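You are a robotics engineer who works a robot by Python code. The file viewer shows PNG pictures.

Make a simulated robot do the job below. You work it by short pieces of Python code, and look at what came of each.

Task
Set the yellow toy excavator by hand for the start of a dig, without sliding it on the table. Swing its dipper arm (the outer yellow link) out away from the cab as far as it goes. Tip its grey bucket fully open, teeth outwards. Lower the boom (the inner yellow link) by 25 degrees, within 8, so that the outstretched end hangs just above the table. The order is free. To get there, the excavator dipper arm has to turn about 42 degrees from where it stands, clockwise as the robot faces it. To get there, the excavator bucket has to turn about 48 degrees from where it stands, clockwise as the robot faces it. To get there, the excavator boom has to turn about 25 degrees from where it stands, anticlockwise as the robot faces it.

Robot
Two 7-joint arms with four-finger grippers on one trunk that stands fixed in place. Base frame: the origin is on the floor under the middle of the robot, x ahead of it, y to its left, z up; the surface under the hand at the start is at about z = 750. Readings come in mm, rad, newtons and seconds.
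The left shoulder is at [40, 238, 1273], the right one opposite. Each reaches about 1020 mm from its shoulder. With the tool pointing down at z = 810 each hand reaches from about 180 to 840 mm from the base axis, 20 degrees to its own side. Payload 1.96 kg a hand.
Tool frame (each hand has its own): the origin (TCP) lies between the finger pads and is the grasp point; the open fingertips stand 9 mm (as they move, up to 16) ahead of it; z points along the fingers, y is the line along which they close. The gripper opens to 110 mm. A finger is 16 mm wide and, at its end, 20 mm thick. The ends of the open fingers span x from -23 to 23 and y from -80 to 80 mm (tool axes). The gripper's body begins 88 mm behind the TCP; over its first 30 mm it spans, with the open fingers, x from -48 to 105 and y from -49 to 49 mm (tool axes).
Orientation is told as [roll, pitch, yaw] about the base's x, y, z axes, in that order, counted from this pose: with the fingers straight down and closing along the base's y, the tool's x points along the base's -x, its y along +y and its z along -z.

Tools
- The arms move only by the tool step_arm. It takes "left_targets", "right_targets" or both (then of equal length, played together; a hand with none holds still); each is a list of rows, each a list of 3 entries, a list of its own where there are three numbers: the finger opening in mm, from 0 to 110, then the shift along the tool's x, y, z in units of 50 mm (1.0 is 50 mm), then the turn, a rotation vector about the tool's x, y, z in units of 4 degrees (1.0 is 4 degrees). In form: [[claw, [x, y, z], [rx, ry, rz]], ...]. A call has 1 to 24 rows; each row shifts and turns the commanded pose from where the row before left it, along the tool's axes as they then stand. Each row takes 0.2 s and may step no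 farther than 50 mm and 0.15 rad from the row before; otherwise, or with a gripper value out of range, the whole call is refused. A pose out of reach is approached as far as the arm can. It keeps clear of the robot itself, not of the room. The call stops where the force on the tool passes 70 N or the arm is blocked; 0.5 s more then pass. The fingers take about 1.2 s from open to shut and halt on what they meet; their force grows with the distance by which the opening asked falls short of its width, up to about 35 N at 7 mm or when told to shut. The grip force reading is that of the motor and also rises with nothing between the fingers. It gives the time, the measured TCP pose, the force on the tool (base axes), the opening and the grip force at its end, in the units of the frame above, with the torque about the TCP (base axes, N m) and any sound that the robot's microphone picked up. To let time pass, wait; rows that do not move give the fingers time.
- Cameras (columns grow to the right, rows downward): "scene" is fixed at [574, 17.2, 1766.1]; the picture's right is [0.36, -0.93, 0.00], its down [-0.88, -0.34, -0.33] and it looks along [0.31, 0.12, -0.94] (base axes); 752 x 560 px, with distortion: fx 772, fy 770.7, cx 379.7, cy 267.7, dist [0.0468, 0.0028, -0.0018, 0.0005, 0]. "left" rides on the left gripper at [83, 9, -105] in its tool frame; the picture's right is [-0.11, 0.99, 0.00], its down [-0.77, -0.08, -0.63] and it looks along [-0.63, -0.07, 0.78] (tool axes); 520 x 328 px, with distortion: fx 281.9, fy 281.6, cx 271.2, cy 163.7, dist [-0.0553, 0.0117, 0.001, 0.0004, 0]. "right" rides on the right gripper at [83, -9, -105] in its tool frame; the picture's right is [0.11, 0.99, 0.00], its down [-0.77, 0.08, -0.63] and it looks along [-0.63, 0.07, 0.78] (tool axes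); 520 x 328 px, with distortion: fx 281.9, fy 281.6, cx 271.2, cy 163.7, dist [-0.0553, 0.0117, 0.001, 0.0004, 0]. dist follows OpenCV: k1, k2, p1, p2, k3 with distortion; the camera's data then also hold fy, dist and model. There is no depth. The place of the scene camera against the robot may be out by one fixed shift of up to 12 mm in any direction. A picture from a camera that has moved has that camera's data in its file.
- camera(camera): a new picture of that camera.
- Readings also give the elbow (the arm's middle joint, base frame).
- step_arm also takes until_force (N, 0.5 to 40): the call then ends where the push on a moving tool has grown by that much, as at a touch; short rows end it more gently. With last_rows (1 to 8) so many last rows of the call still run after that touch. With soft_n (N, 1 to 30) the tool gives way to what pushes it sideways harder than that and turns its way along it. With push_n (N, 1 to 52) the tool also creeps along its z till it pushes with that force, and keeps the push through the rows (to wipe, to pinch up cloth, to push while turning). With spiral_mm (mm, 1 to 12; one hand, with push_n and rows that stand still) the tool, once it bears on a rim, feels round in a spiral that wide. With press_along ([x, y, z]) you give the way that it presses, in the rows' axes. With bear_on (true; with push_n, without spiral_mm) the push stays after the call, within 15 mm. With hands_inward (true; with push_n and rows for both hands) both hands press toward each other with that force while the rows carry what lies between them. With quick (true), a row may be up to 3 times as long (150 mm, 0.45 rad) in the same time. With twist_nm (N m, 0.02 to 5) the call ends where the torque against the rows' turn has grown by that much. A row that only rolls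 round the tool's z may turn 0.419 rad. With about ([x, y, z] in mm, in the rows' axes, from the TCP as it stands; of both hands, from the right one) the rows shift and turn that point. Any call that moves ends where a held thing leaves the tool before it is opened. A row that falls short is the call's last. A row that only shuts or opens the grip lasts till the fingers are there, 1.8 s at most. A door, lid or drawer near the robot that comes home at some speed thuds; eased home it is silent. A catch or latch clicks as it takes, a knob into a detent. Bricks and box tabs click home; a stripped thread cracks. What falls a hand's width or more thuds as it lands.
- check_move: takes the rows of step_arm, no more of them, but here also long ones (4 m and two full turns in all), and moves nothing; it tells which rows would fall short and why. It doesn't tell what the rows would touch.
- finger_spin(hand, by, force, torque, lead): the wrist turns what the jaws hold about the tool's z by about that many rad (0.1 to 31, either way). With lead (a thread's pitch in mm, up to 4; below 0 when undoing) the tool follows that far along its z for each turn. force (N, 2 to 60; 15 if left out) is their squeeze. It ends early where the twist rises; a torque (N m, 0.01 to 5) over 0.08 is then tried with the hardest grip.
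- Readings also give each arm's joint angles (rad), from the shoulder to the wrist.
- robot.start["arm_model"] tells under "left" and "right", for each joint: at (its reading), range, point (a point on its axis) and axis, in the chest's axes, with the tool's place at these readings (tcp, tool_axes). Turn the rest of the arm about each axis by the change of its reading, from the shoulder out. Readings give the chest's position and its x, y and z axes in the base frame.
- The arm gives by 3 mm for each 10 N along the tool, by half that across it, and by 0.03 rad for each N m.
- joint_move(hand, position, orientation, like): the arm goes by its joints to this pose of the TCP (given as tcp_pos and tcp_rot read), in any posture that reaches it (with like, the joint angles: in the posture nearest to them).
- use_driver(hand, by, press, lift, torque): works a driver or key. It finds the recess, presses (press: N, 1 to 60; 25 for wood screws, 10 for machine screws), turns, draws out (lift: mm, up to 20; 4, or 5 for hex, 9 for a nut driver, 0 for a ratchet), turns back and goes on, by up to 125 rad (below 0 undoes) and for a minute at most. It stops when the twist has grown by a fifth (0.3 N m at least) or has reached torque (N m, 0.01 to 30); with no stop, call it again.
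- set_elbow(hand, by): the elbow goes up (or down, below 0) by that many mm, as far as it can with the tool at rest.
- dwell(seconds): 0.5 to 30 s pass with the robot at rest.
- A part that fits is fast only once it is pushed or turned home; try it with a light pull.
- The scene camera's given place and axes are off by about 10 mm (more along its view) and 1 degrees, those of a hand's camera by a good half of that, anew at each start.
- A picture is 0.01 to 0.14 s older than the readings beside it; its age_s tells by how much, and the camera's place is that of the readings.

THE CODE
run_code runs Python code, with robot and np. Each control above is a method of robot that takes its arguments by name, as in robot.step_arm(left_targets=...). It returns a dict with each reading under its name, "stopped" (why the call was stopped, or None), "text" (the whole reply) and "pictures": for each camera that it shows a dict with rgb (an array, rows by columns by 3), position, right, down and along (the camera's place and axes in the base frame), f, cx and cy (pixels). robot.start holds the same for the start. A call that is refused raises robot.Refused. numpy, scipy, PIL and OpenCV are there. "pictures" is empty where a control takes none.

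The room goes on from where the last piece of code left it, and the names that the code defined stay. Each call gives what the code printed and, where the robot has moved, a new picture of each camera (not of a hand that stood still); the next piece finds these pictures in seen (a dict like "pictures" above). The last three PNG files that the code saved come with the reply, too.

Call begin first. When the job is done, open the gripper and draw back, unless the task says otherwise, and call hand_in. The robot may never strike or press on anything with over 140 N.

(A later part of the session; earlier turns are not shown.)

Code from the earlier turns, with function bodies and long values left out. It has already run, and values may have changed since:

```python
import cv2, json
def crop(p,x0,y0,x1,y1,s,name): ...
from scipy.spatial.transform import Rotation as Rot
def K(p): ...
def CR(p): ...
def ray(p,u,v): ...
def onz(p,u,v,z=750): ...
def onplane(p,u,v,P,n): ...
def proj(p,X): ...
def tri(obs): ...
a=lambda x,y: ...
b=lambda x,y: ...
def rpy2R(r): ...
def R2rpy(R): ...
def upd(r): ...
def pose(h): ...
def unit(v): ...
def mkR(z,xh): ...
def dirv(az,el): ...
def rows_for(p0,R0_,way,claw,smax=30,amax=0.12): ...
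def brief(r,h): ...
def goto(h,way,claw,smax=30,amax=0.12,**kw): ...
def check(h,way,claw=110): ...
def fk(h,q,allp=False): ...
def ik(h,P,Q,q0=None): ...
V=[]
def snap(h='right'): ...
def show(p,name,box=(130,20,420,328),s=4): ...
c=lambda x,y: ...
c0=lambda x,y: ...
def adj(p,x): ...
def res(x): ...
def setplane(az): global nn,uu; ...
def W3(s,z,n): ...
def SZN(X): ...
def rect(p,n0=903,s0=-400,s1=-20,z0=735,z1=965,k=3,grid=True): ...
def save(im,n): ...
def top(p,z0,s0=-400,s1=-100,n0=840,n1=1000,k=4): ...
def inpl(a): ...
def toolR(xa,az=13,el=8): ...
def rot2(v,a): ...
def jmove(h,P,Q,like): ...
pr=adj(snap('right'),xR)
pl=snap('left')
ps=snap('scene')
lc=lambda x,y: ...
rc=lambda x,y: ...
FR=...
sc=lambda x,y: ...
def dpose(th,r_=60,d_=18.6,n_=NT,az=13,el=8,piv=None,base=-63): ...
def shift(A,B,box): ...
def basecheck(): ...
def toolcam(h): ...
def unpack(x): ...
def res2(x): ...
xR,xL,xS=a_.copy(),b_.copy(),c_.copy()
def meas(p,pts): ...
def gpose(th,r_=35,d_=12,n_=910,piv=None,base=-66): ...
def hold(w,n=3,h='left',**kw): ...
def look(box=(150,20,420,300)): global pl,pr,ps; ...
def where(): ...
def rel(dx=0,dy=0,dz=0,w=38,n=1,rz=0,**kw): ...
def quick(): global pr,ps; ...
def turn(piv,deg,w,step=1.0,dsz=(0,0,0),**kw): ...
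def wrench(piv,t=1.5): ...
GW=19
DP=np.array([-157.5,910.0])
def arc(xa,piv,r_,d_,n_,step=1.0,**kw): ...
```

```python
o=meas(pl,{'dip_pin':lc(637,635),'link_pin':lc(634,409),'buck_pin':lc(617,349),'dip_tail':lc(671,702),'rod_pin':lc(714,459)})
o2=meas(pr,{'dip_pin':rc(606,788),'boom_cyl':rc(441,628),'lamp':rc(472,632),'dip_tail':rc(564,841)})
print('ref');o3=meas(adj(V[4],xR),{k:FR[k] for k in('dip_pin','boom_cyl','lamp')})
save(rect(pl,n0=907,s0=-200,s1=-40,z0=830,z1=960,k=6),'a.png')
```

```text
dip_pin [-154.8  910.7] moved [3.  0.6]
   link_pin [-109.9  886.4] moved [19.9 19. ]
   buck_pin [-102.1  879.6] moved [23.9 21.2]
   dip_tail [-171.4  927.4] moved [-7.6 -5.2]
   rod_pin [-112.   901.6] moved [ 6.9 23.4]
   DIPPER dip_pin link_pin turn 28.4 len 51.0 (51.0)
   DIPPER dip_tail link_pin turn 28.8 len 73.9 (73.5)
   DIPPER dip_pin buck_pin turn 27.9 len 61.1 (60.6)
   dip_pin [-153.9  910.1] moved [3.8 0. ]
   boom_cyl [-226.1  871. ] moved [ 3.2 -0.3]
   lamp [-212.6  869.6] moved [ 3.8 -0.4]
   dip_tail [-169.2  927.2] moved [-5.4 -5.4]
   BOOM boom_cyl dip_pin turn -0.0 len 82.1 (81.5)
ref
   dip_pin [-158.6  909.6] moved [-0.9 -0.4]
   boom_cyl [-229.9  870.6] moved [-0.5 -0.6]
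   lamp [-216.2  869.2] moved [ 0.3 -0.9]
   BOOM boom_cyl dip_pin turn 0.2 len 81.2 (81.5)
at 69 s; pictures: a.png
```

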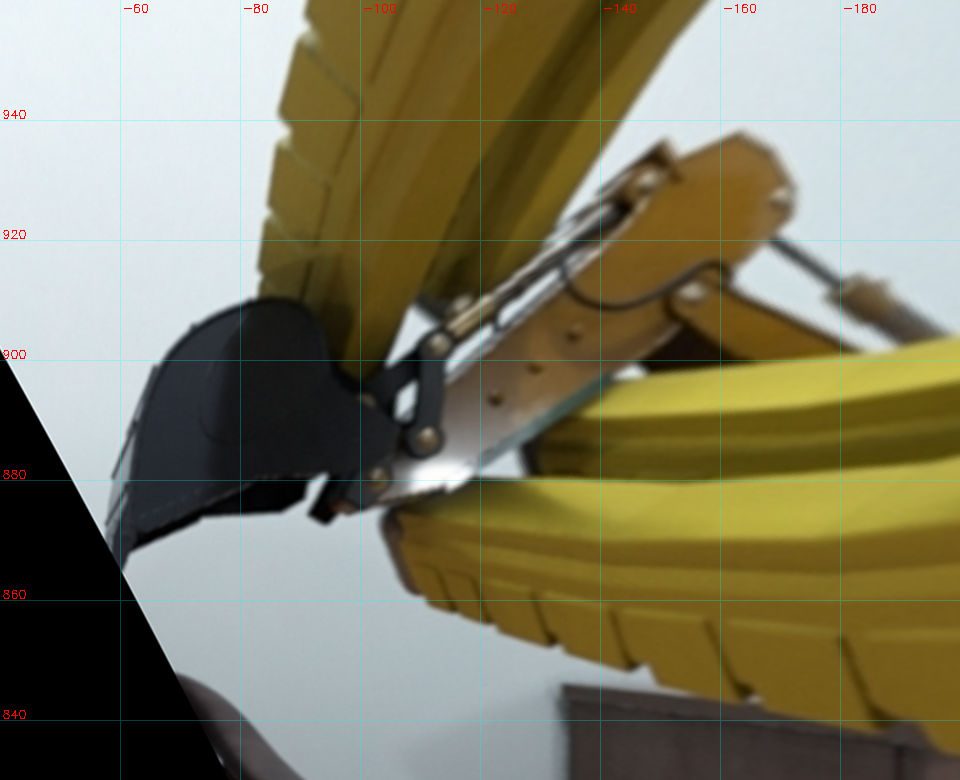

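```python
PIN=np.array([-154.0,910.3])
turn(PIN,9,GW,dsz=(-3,0,0),twist_nm=0.3);PIN=PIN+[-3,0];wrench(PIN);where();look();basecheck()
```

```text
t 71.2 stop None pos [906.8 129.5 904.1] rpy [1.57, -0.433, -1.294] F [0.9, 1.3, 1.2] M [-0.13, -0.01, 0.04] w 22.0 gf 12.2
F szn [1.6 1.8 0.6] M about pivot -0.091 M szn [0.05, 0.04, -0.16]
TCP szn [-122.2  903.9  907.5] x angle -24.8 r,d [34.6  9.3] y.n 0.000 x.n -0.001
scene px: track front (-0.82, -0.57, 0.98) track rear (-0.81, -0.41, 0.99) house (-0.7, -0.73, 0.98) cab (-0.47, -0.19, 1.0) | right px: track (0.56, 0.66, 1.0)
at 73 s; pictures: scene, left, a.png, b.png, c.png
```

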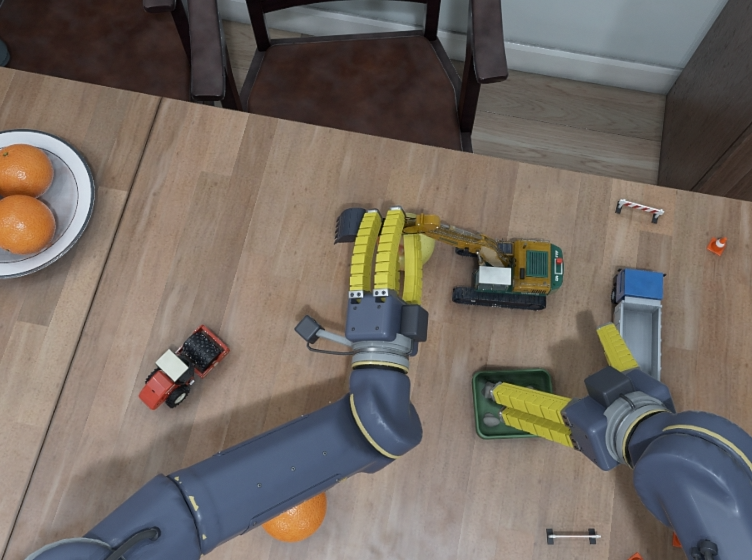

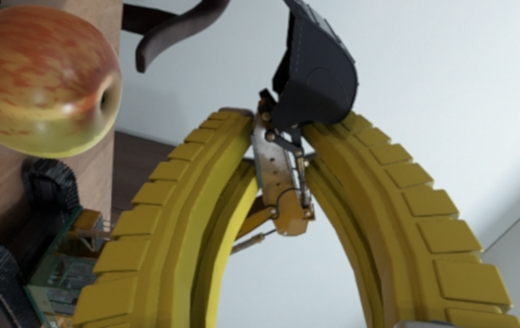

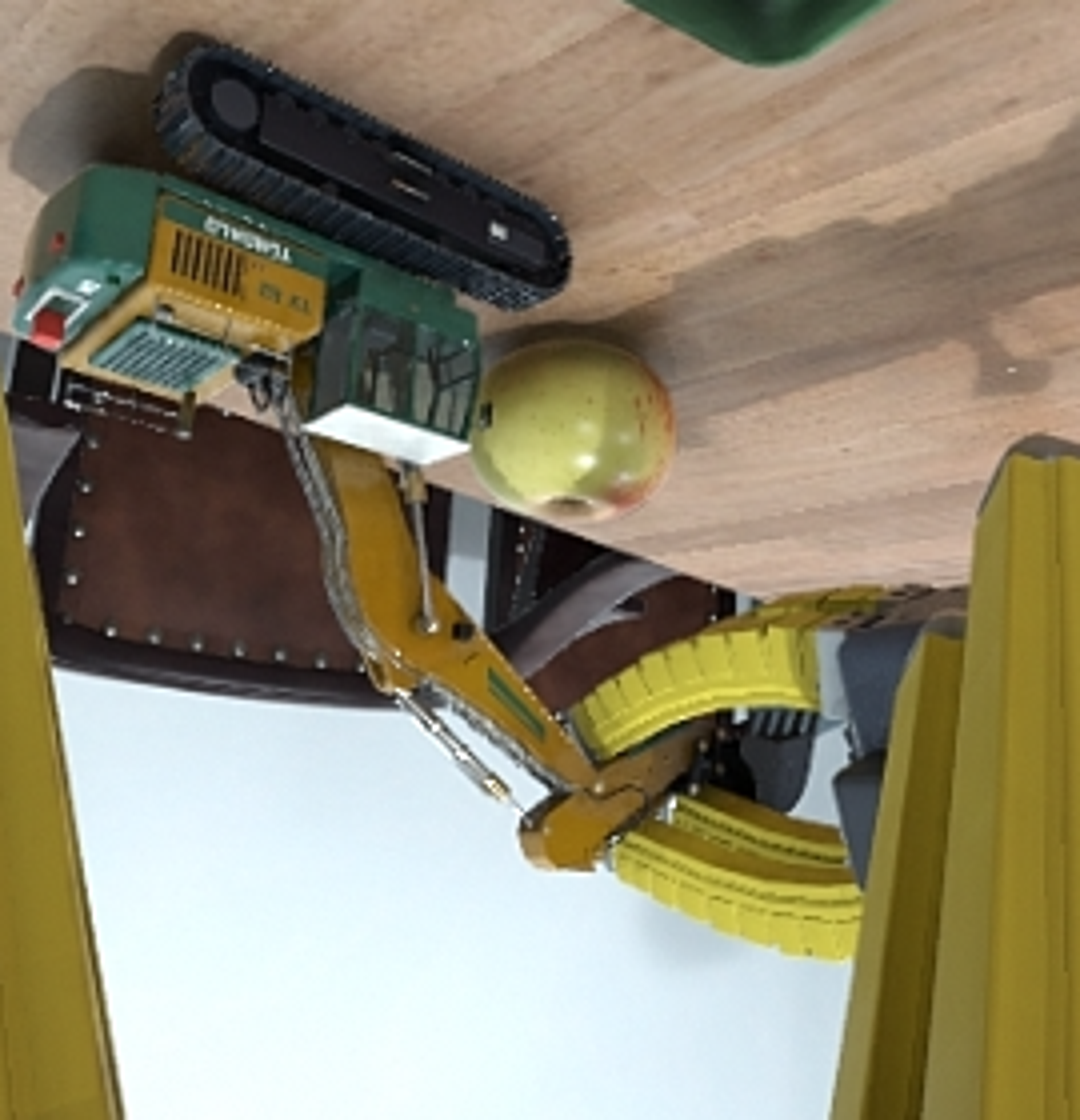

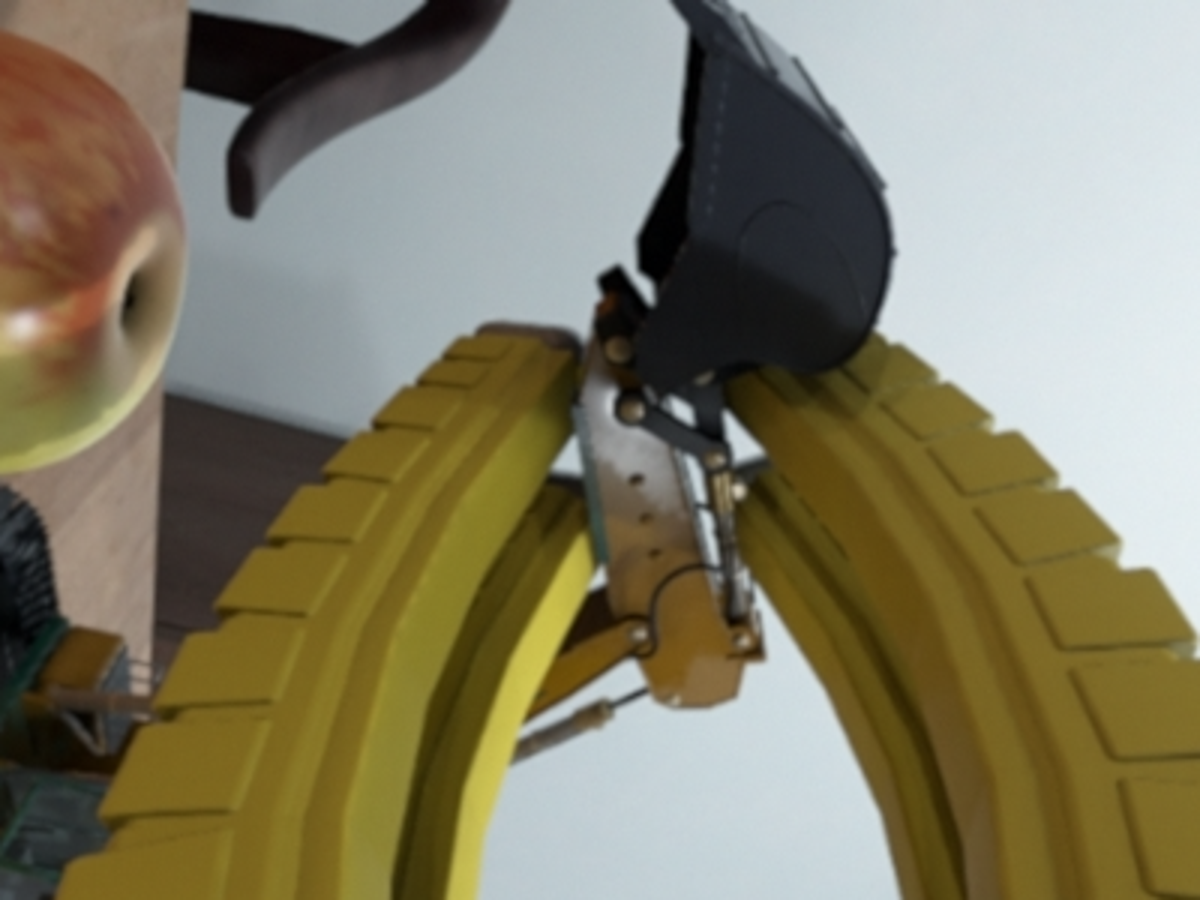

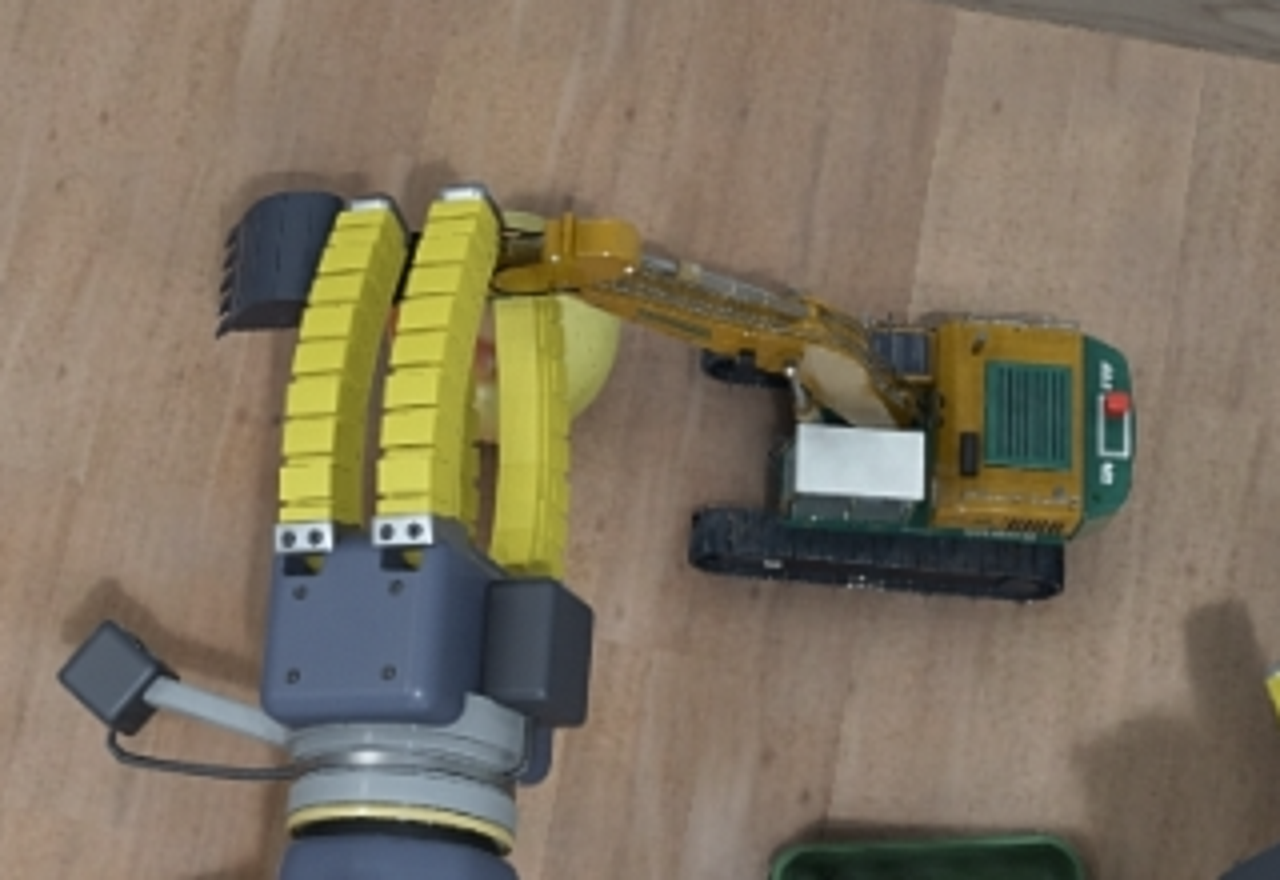

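```python
ims=[pl['rgb'][180:280,200:330]]
for i in range(3):
    r=turn(PIN,2,GW,step=.5,twist_nm=0.2);wrench(PIN);where();quick()
    pl=adj(snap('left'),xL);ims.append(pl['rgb'][180:280,200:330])
    if r['stopped']: break
look()
save(cv2.resize(np.vstack([np.hstack(ims[:2]),np.hstack((ims+ims[-1:]*2)[2:4])]),None,fx=4.5,fy=4.5,interpolation=cv2.INTER_CUBIC),'b.png')
```

```text
t 73.8 stop None pos [906.7 128.5 905.7] rpy [1.568, -0.399, -1.29] F [0.7, -0.2, 0.6] M [-0.15, 0.05, 0.03] w 22.4 gf 12.3
F szn [1.5 0.9 0.7] M about pivot -0.088 M szn [0.04, 0.05, -0.13]
TCP szn [-123.2  905.7  907.6] x angle -22.9 r,d [33.3  9.4] y.n 0.001 x.n -0.005
scene px: track front (-0.73, -0.62, 0.98) track rear (-0.84, -0.35, 0.99) house (-0.62, -0.78, 0.98) cab (-0.42, -0.13, 1.0) | right px: track (0.42, 0.64, 1.0)
t 76.3 stop None pos [906.8 130.4 906.4] rpy [1.569, -0.362, -1.294] F [1.0, 0.0, 2.3] M [-0.11, 0.01, -0.03] w 21.7 gf 11.7
F szn [-0.2  0.7 -0.3] M about pivot -0.071 M szn [0.07, 0.0, -0.09]
TCP szn [-121.4  906.4  907.9] x angle -20.7 r,d [35.1  9.4] y.n 0.003 x.n -0.001
scene px: track front (-0.7, -0.6, 0.98) track rear (-0.9, -0.36, 0.98) house (-0.57, -0.63, 0.98) cab (-0.38, -0.22, 1.0) | right px: track (0.37, 0.59, 1.0)
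t 78.9 stop None pos [906.9 129.9 907.5] rpy [1.571, -0.329, -1.292] F [-0.2, 0.8, -1.2] M [-0.1, 0.05, 0.01] w 22.5 gf 12.9
F szn [-0.  -0.6  0.8] M about pivot -0.050 M szn [0.08, 0.0, -0.03]
TCP szn [-122.1  907.8  908.3] x angle -18.7 r,d [34.2  9.2] y.n -0.005 x.n -0.004
scene px: track front (-0.74, -0.66, 0.98) track rear (-0.85, -0.35, 0.98) house (-0.61, -0.73, 0.98) cab (-0.37, -0.19, 1.0) | right px: track (0.42, 0.67, 1.0)
at 80 s; pictures: scene, left, a.png, c.png, b.png
```

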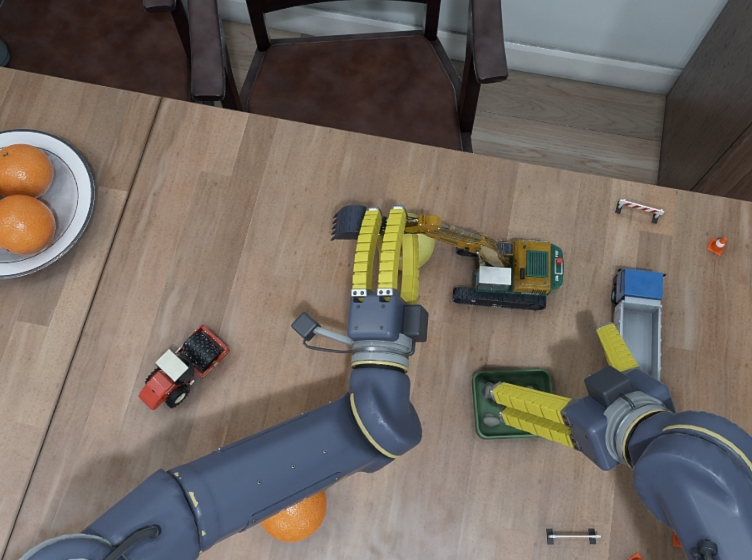

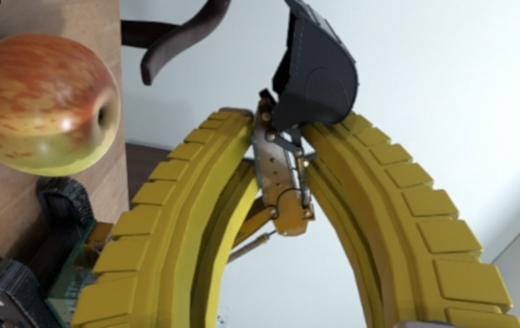

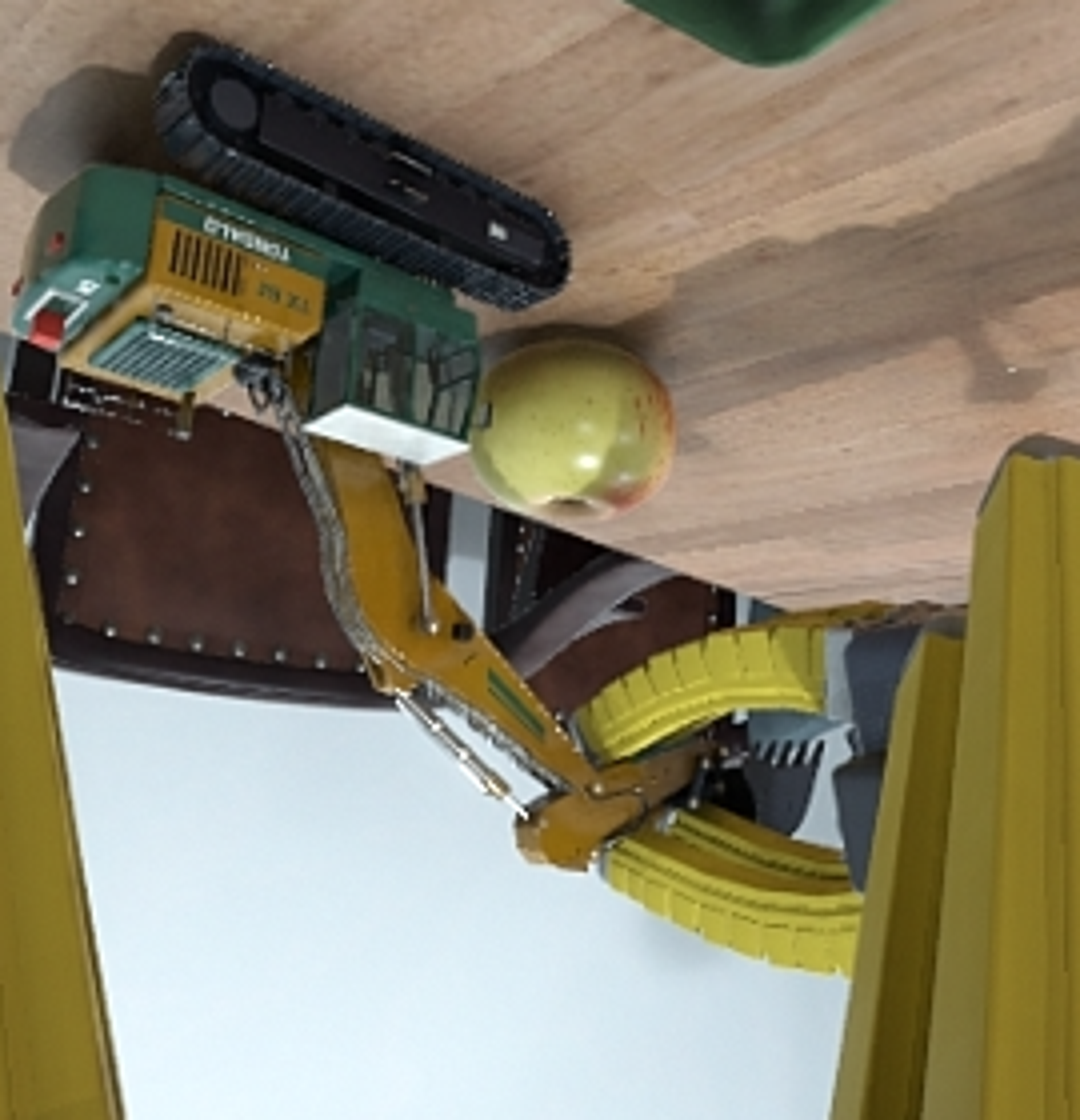

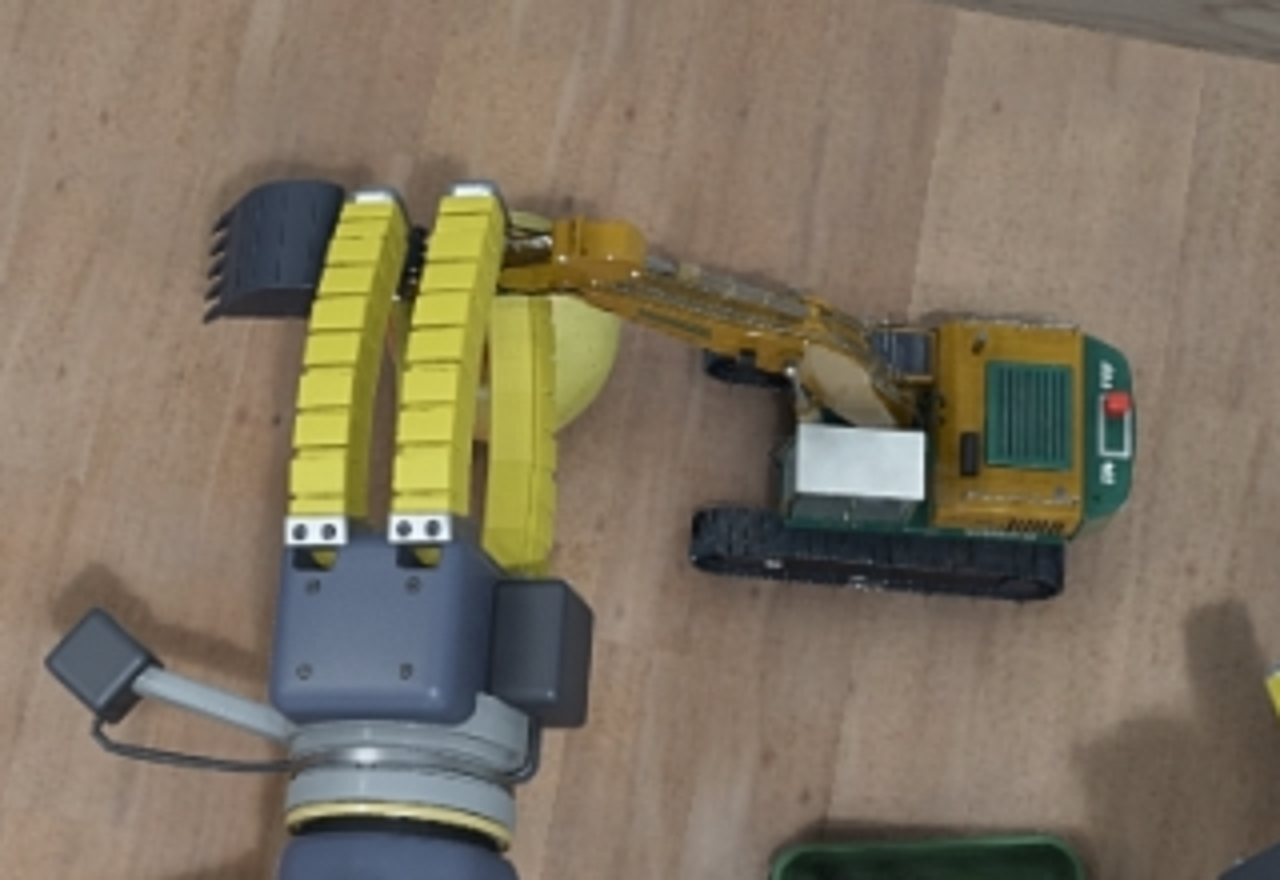

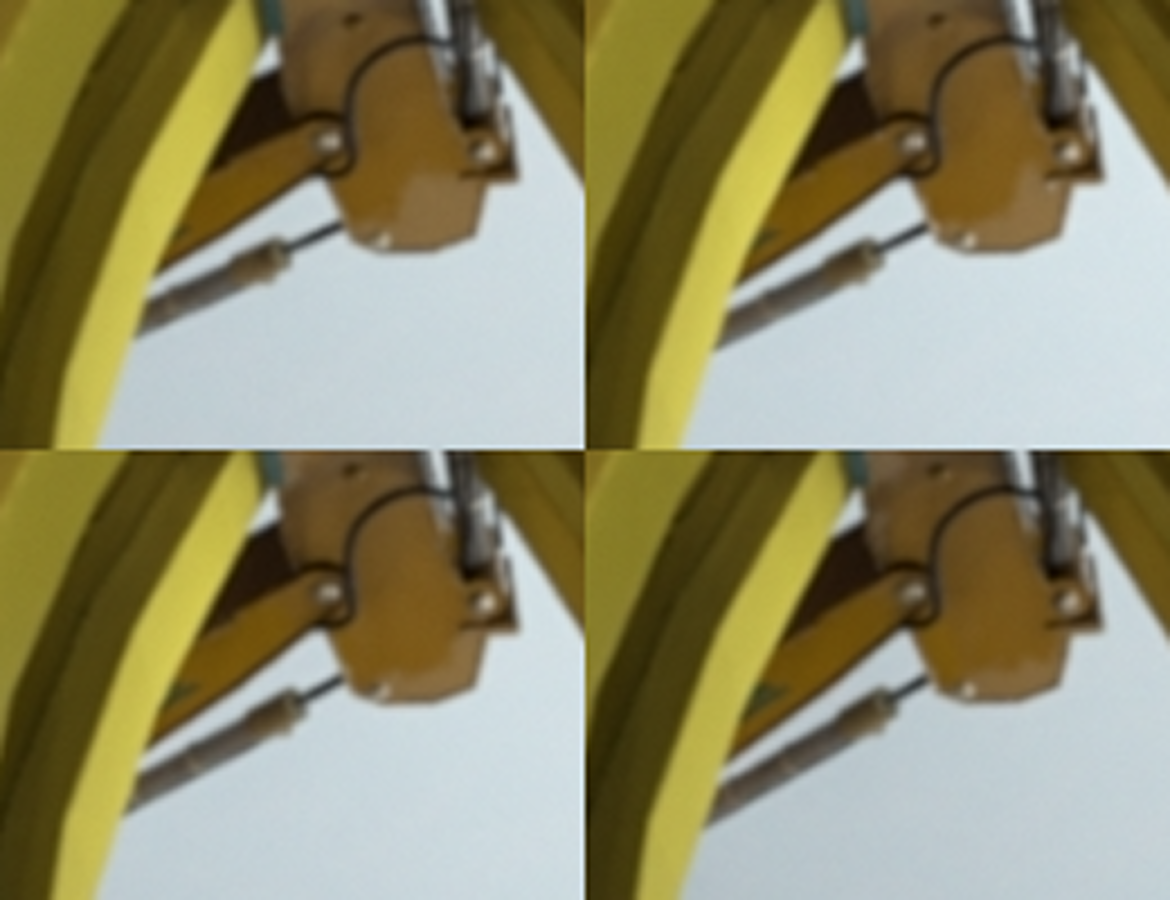

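```python
def wrench(piv,t=1.5):
    d=upd(robot.step_arm(left_targets=[[float(GW),[0,0,0],[0,0,0]]]*int(t/.2)));Fv=np.array(d['left_ft_force']);M=np.array(d['left_moment']);P,Q=pose('left')
    Mp=M+np.cross((P-W3(piv[0],piv[1],P@nn))/1000,Fv)
    print('F szn',SZN(Fv),'M about pivot %.3f'%(Mp@nn),'M szn',np.round(SZN(M),2).tolist());return Mp@nn
ims=[pl['rgb'][180:280,200:330]]
for i in range(3):
    r=turn(PIN,1.5,GW,step=.5,twist_nm=0.15);m=wrench(PIN);where();quick()
    pl=adj(snap('left'),xL);ims.append(pl['rgb'][180:280,200:330])
    if r['stopped'] or m<-0.15: break
look()
save(cv2.resize(np.vstack([np.hstack(ims[:2]),np.hstack((ims+ims[-1:]*2)[2:4])]),None,fx=4.5,fy=4.5,interpolation=cv2.INTER_CUBIC),'b.png')
```

```text
t 81.0 stop None pos [907.3 128.9 908.9] rpy [1.567, -0.306, -1.29] F [0.0, 0.6, -1.5] M [-0.09, 0.05, 0.02] w 22.1 gf 11.4
F szn [ 0.2 -1.6  0.1] M about pivot -0.062 M szn [0.04, 0.07, -0.01]
TCP szn [-123.   909.   908.1] x angle -17.4 r,d [33.2  9.4] y.n -0.000 x.n -0.006
scene px: track front (-0.74, -0.66, 0.98) track rear (-0.87, -0.33, 0.98) house (-0.6, -0.73, 0.98) cab (-0.36, -0.18, 1.0) | right px: track (0.47, 0.69, 1.0)
t 83.8 stop None pos [907.  129.8 910. ] rpy [1.571, -0.274, -1.296] F [-0.6, 0.2, -0.6] M [-0.1, 0.07, 0.06] w 22.1 gf 11.5
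F szn [0.2 0.  0.4] M about pivot -0.073 M szn [0.07, 0.04, -0.07]
TCP szn [-122.1  910.   908.1] x angle -15.8 r,d [34.1  9.6] y.n -0.002 x.n -0.000
scene px: track front (-0.26, -0.57, 0.98) track rear (-0.36, -0.25, 0.98) house (-0.1, -0.65, 0.98) cab (0.1, -0.15, 1.0) | right px: track (-0.07, 0.39, 1.0)
t 86.2 stop None pos [907.4 130.1 911.5] rpy [1.573, -0.248, -1.295] F [-0.8, 0.5, 0.0] M [-0.12, 0.05, 0.05] w 22.1 gf 12.2
F szn [-0.9  0.2  0.1] M about pivot -0.079 M szn [0.02, -0.05, -0.09]
TCP szn [-121.9  911.5  908.5] x angle -14.1 r,d [34.2 10.1] y.n -0.002 x.n -0.000
scene px: track front (-0.24, -0.55, 0.98) track rear (-0.39, -0.25, 0.98) house (-0.12, -0.6, 0.99) cab (0.09, -0.19, 1.0) | right px: track (-0.02, 0.46, 1.0)
at 88 s; pictures: scene, left, a.png, c.png, b.png
```

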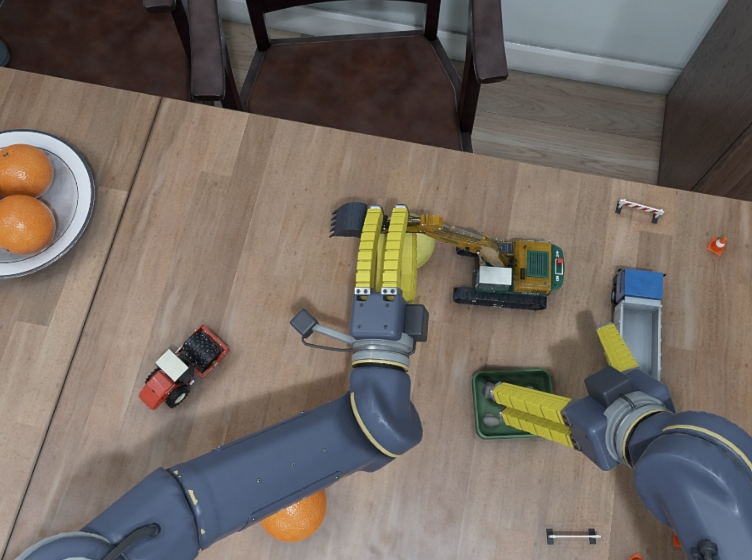

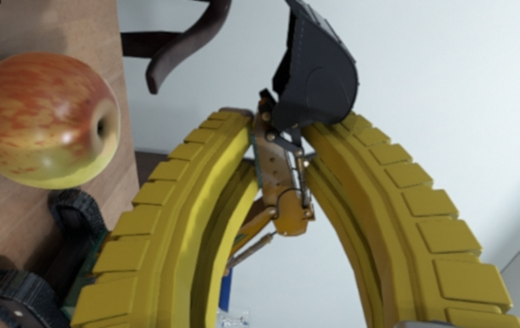

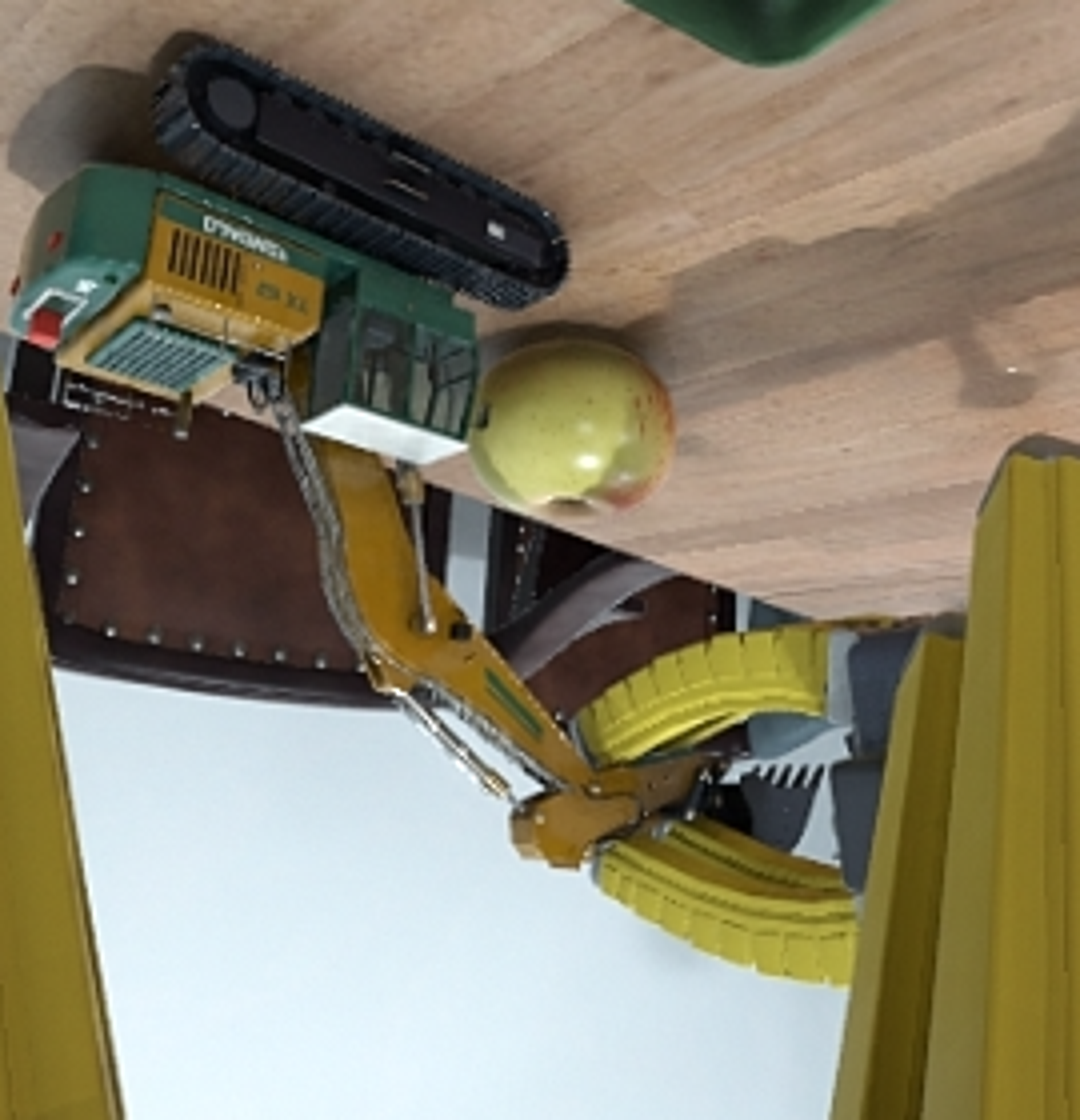

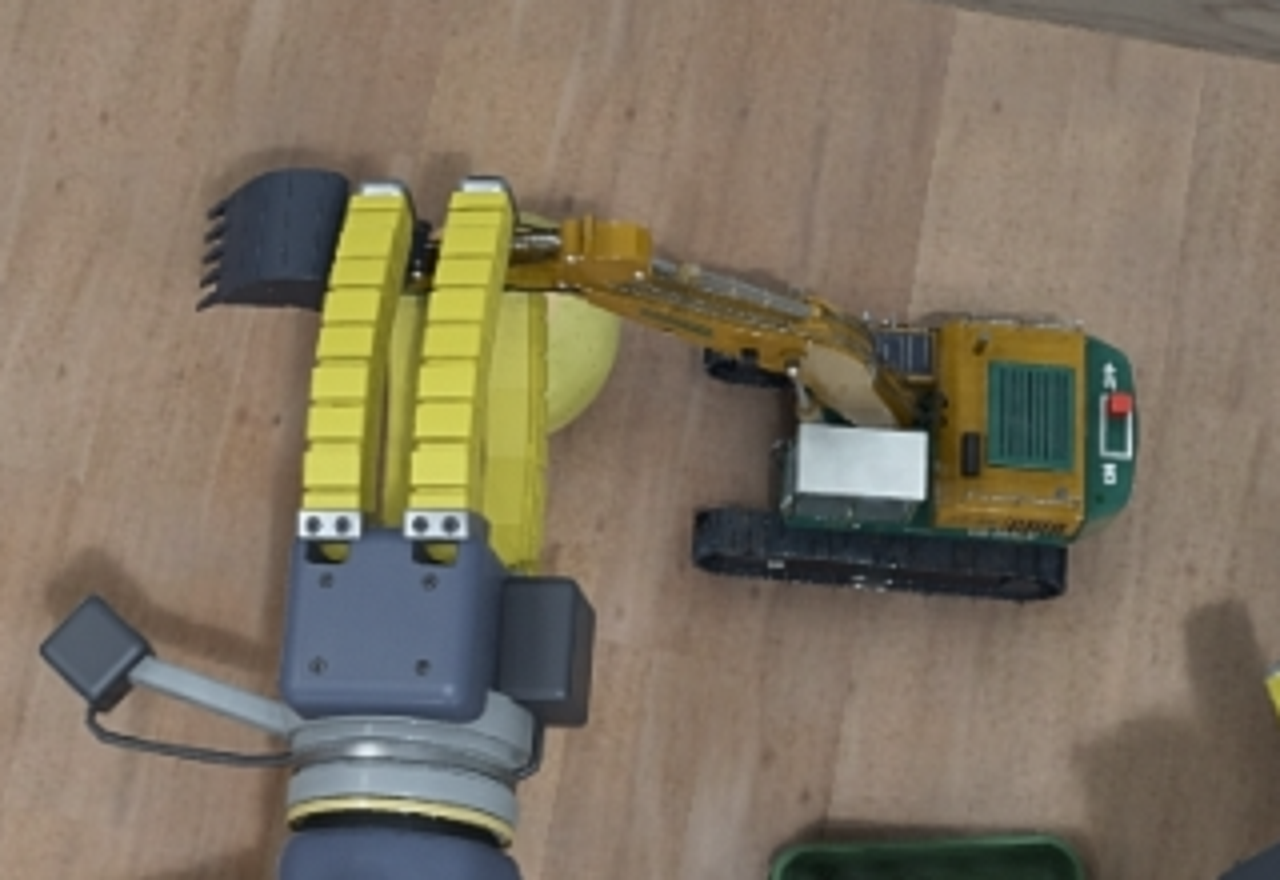

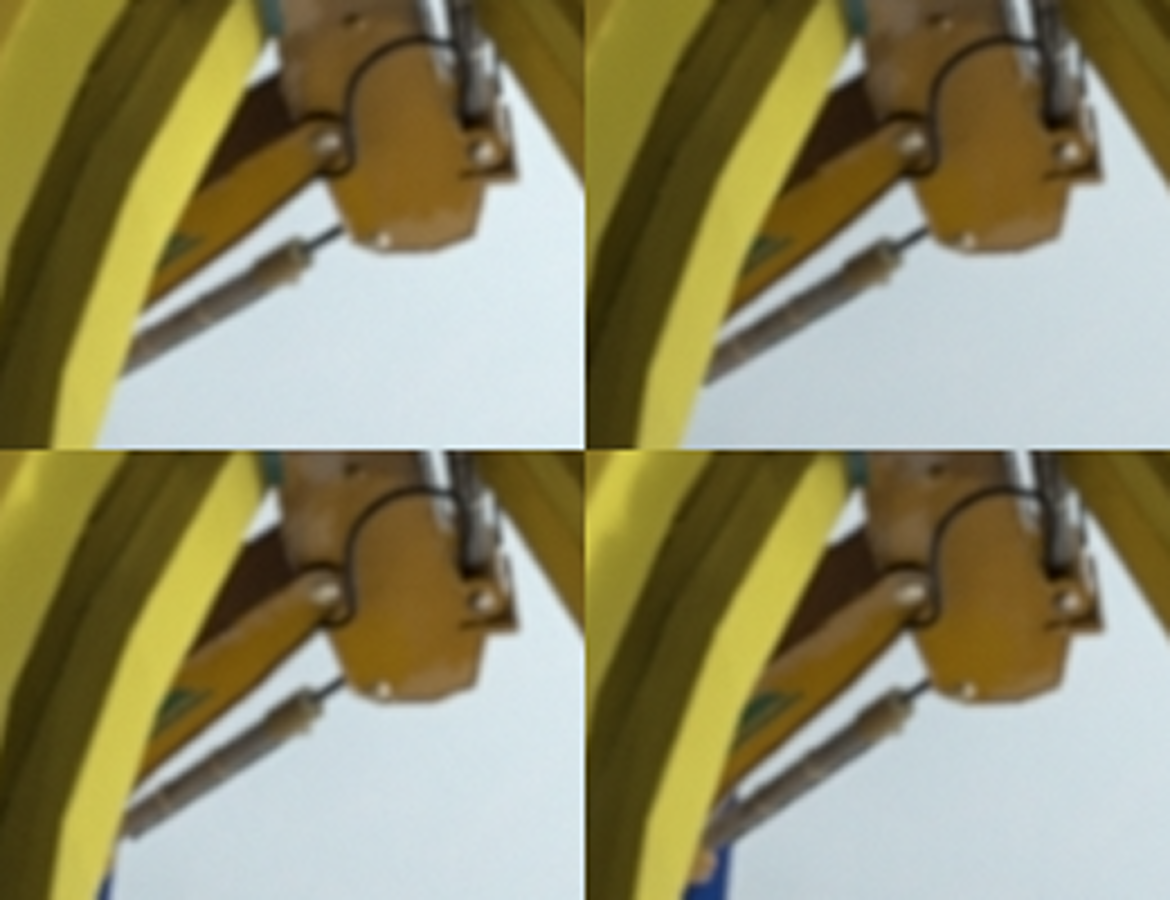

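```python
ims=[pl['rgb'][180:280,200:330]]
for i in range(3):
    r=turn(PIN,1.5,GW,step=.5,twist_nm=0.15);m=wrench(PIN);where();quick()
    pl=adj(snap('left'),xL);ims.append(pl['rgb'][180:280,200:330])
    if r['stopped'] or m<-0.15: break
look()
save(cv2.resize(np.vstack([np.hstack(ims[:2]),np.hstack((ims+ims[-1:]*2)[2:4])]),None,fx=4.5,fy=4.5,interpolation=cv2.INTER_CUBIC),'b.png')
```

```text
t 88.3 stop None pos [907.5 130.1 911.8] rpy [1.568, -0.23, -1.29] F [0.2, -1.1, -0.1] M [-0.17, 0.0, 0.04] w 22.4 gf 12.8
F szn [-0.1  1.1 -0. ] M about pivot -0.137 M szn [0.04, 0.06, -0.18]
TCP szn [-121.8  911.8  908.7] x angle -13.2 r,d [34.3  9.9] y.n 0.002 x.n -0.005
scene px: track front (-0.21, -0.55, 0.98) track rear (-0.39, -0.27, 0.98) house (-0.13, -0.62, 0.99) cab (0.09, -0.16, 1.0) | right px: track (-0.05, 0.42, 1.0)
t 91.4 stop stopped in row 3 (left hand): the torque grew by the amount asked; the commanded pose is now the measured one pos [907.2 128.7 911.8] rpy [1.573, -0.209, -1.291] F [-0.6, -0.8, 0.3] M [-0.14, 0.04, 0.03] w 22.4 gf 12.8
F szn [-0.1 -0.1  0.7] M about pivot -0.135 M szn [0.05, 0.04, -0.13]
TCP szn [-123.2  911.7  908. ] x angle -12.0 r,d [33.2  8.8] y.n -0.003 x.n -0.004
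scene px: track front (-0.27, -0.46, 0.98) track rear (-0.46, -0.27, 0.98) house (-0.21, -0.68, 0.98) cab (0.05, -0.02, 1.0) | right px: track (0.03, 0.46, 0.99)
at 93 s; pictures: scene, a.png, c.png, b.png
```

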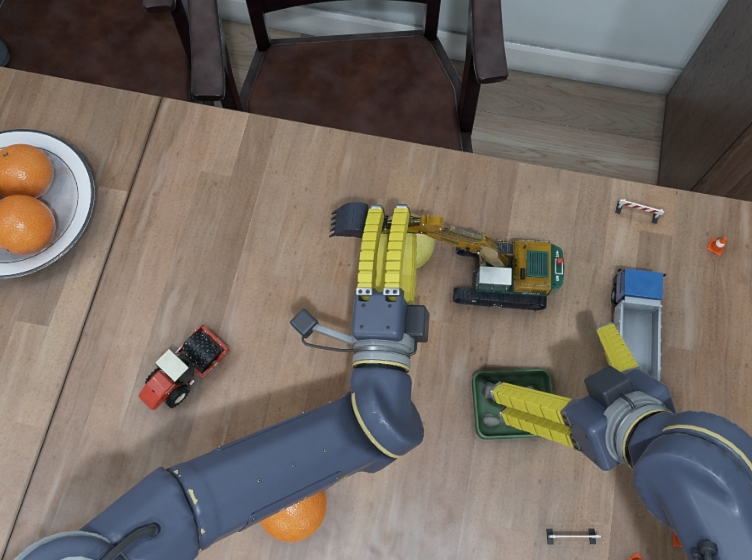

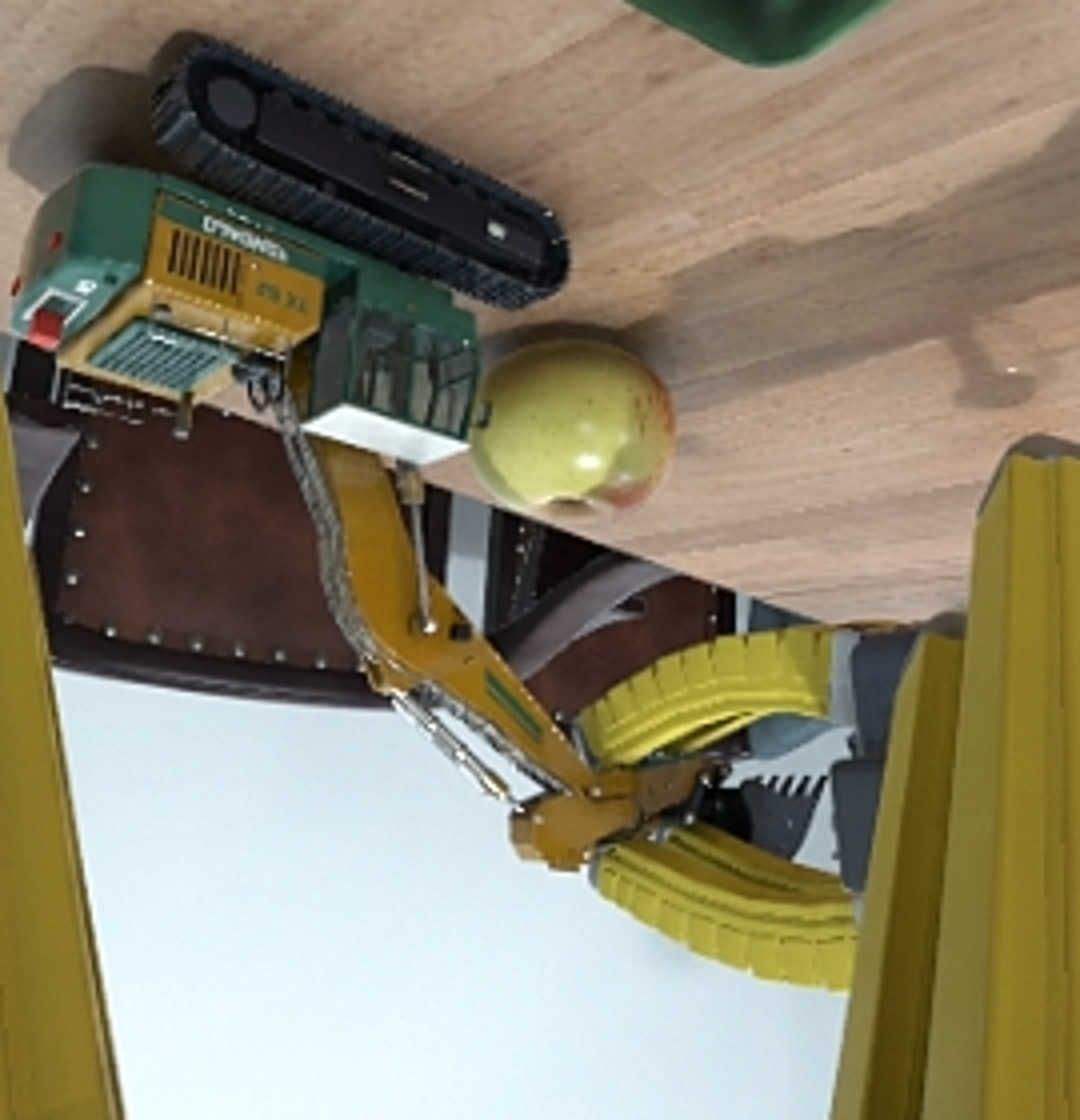

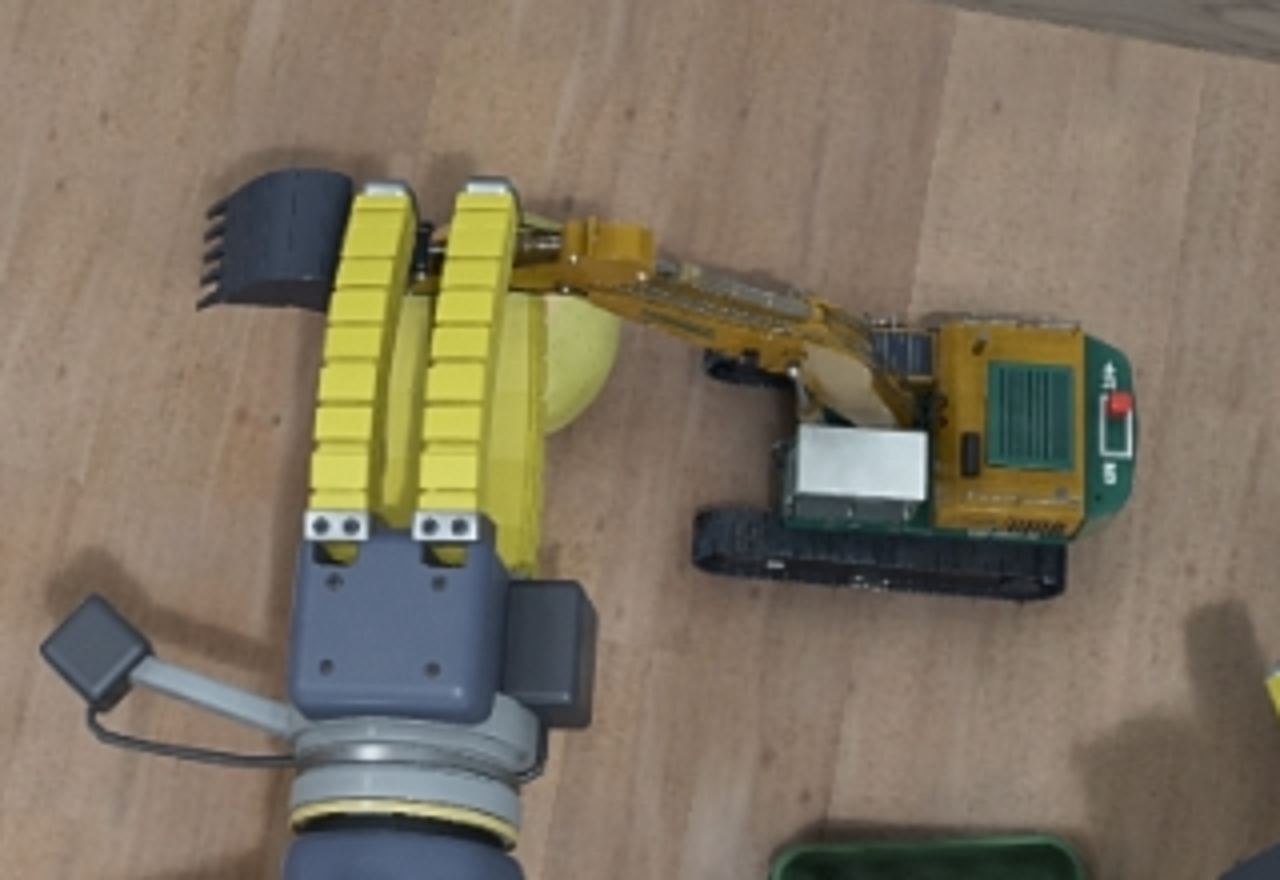

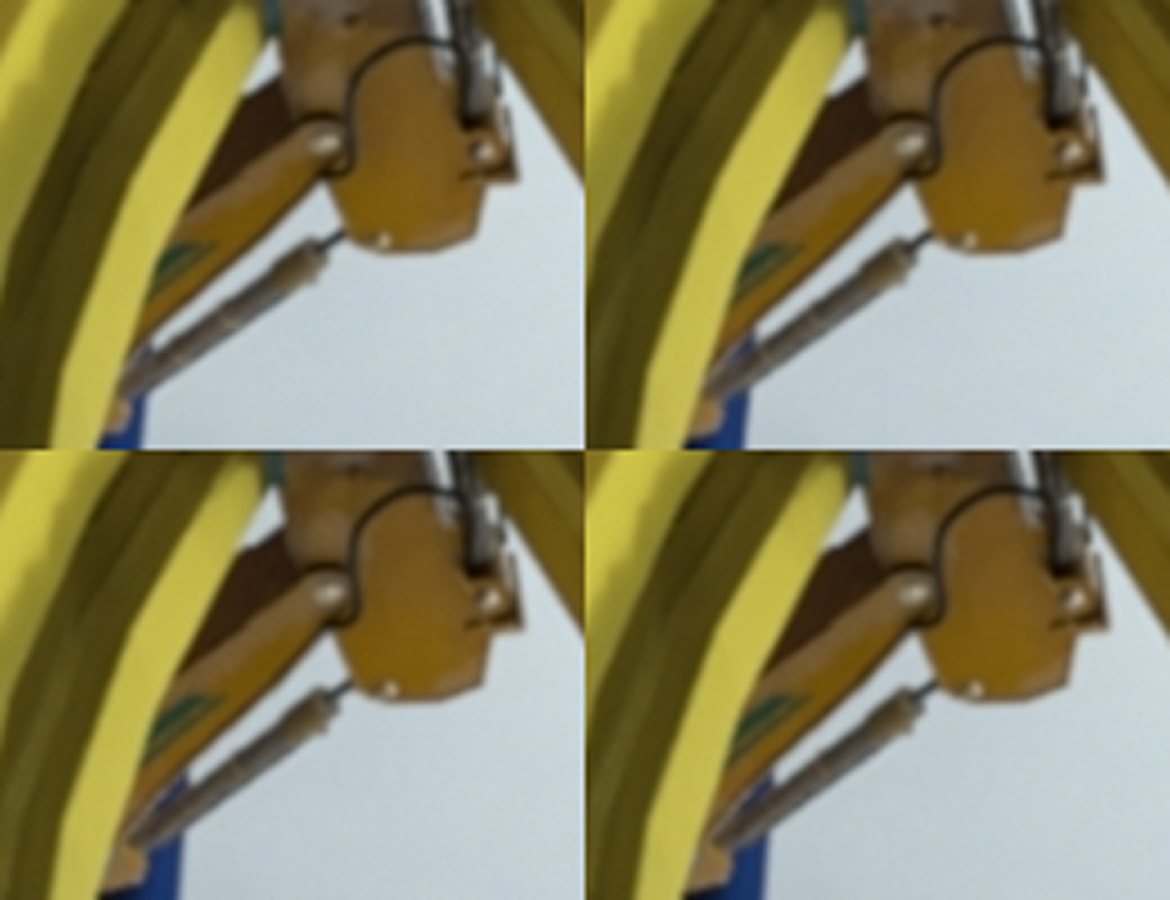

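```python
turn(PIN,-1,GW,step=.5)
hold(30,4);rel(dx=-3,dy=.5,w=30,n=2);hold(37,4);quick()
rel(dz=-55,w=37,n=10)
look();basecheck()
save(rect(pl,n0=907,s0=-200,s1=-20,z0=840,z1=970,k=6),'a.png')
```

```text
t 93.5 stop None pos [907.2 128.7 911.6] rpy [1.57, -0.218, -1.288] F [0.0, -0.3, 0.4] M [-0.03, 0.03, 0.01] w 22.0 gf 12.3
t 94.8 stop None pos [907.3 128.8 911.6] rpy [1.57, -0.218, -1.288] F [-0.2, -0.1, -0.7] M [-0.02, 0.0, -0.01] w 30.9 gf 4.5
t 95.5 stop None pos [909.  123.6 913.7] rpy [1.571, -0.22, -1.291] F [0.1, -1.2, -0.4] M [0.01, -0.01, 0.01] w 30.9 gf 4.0
t 96.7 stop None pos [908.2 125.6 914.3] rpy [1.571, -0.219, -1.289] F [-0.5, -0.7, -0.4] M [0.01, 0.02, -0.01] w 38.6 gf 3.6
scene px: track front (-0.28, -0.48, 0.98) track rear (-0.46, -0.27, 0.98) house (-0.24, -0.66, 0.98) cab (0.04, -0.02, 1.0) | right px: track (0.03, 0.41, 0.99)
t 99.1 stop None pos [855.  111.9 913. ] rpy [1.571, -0.219, -1.289] F [0.2, 0.4, -0.5] M [0.0, 0.0, 0.07] w 38.6 gf 4.0
scene px: track front (-0.26, -0.49, 0.98) track rear (-0.45, -0.3, 0.98) house (-0.24, -0.66, 0.98) cab (-0.0, -0.06, 1.0) | right px: track (-0.02, 0.42, 0.99)
at 99 s; pictures: scene, left, b.png, c.png, a.png
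```

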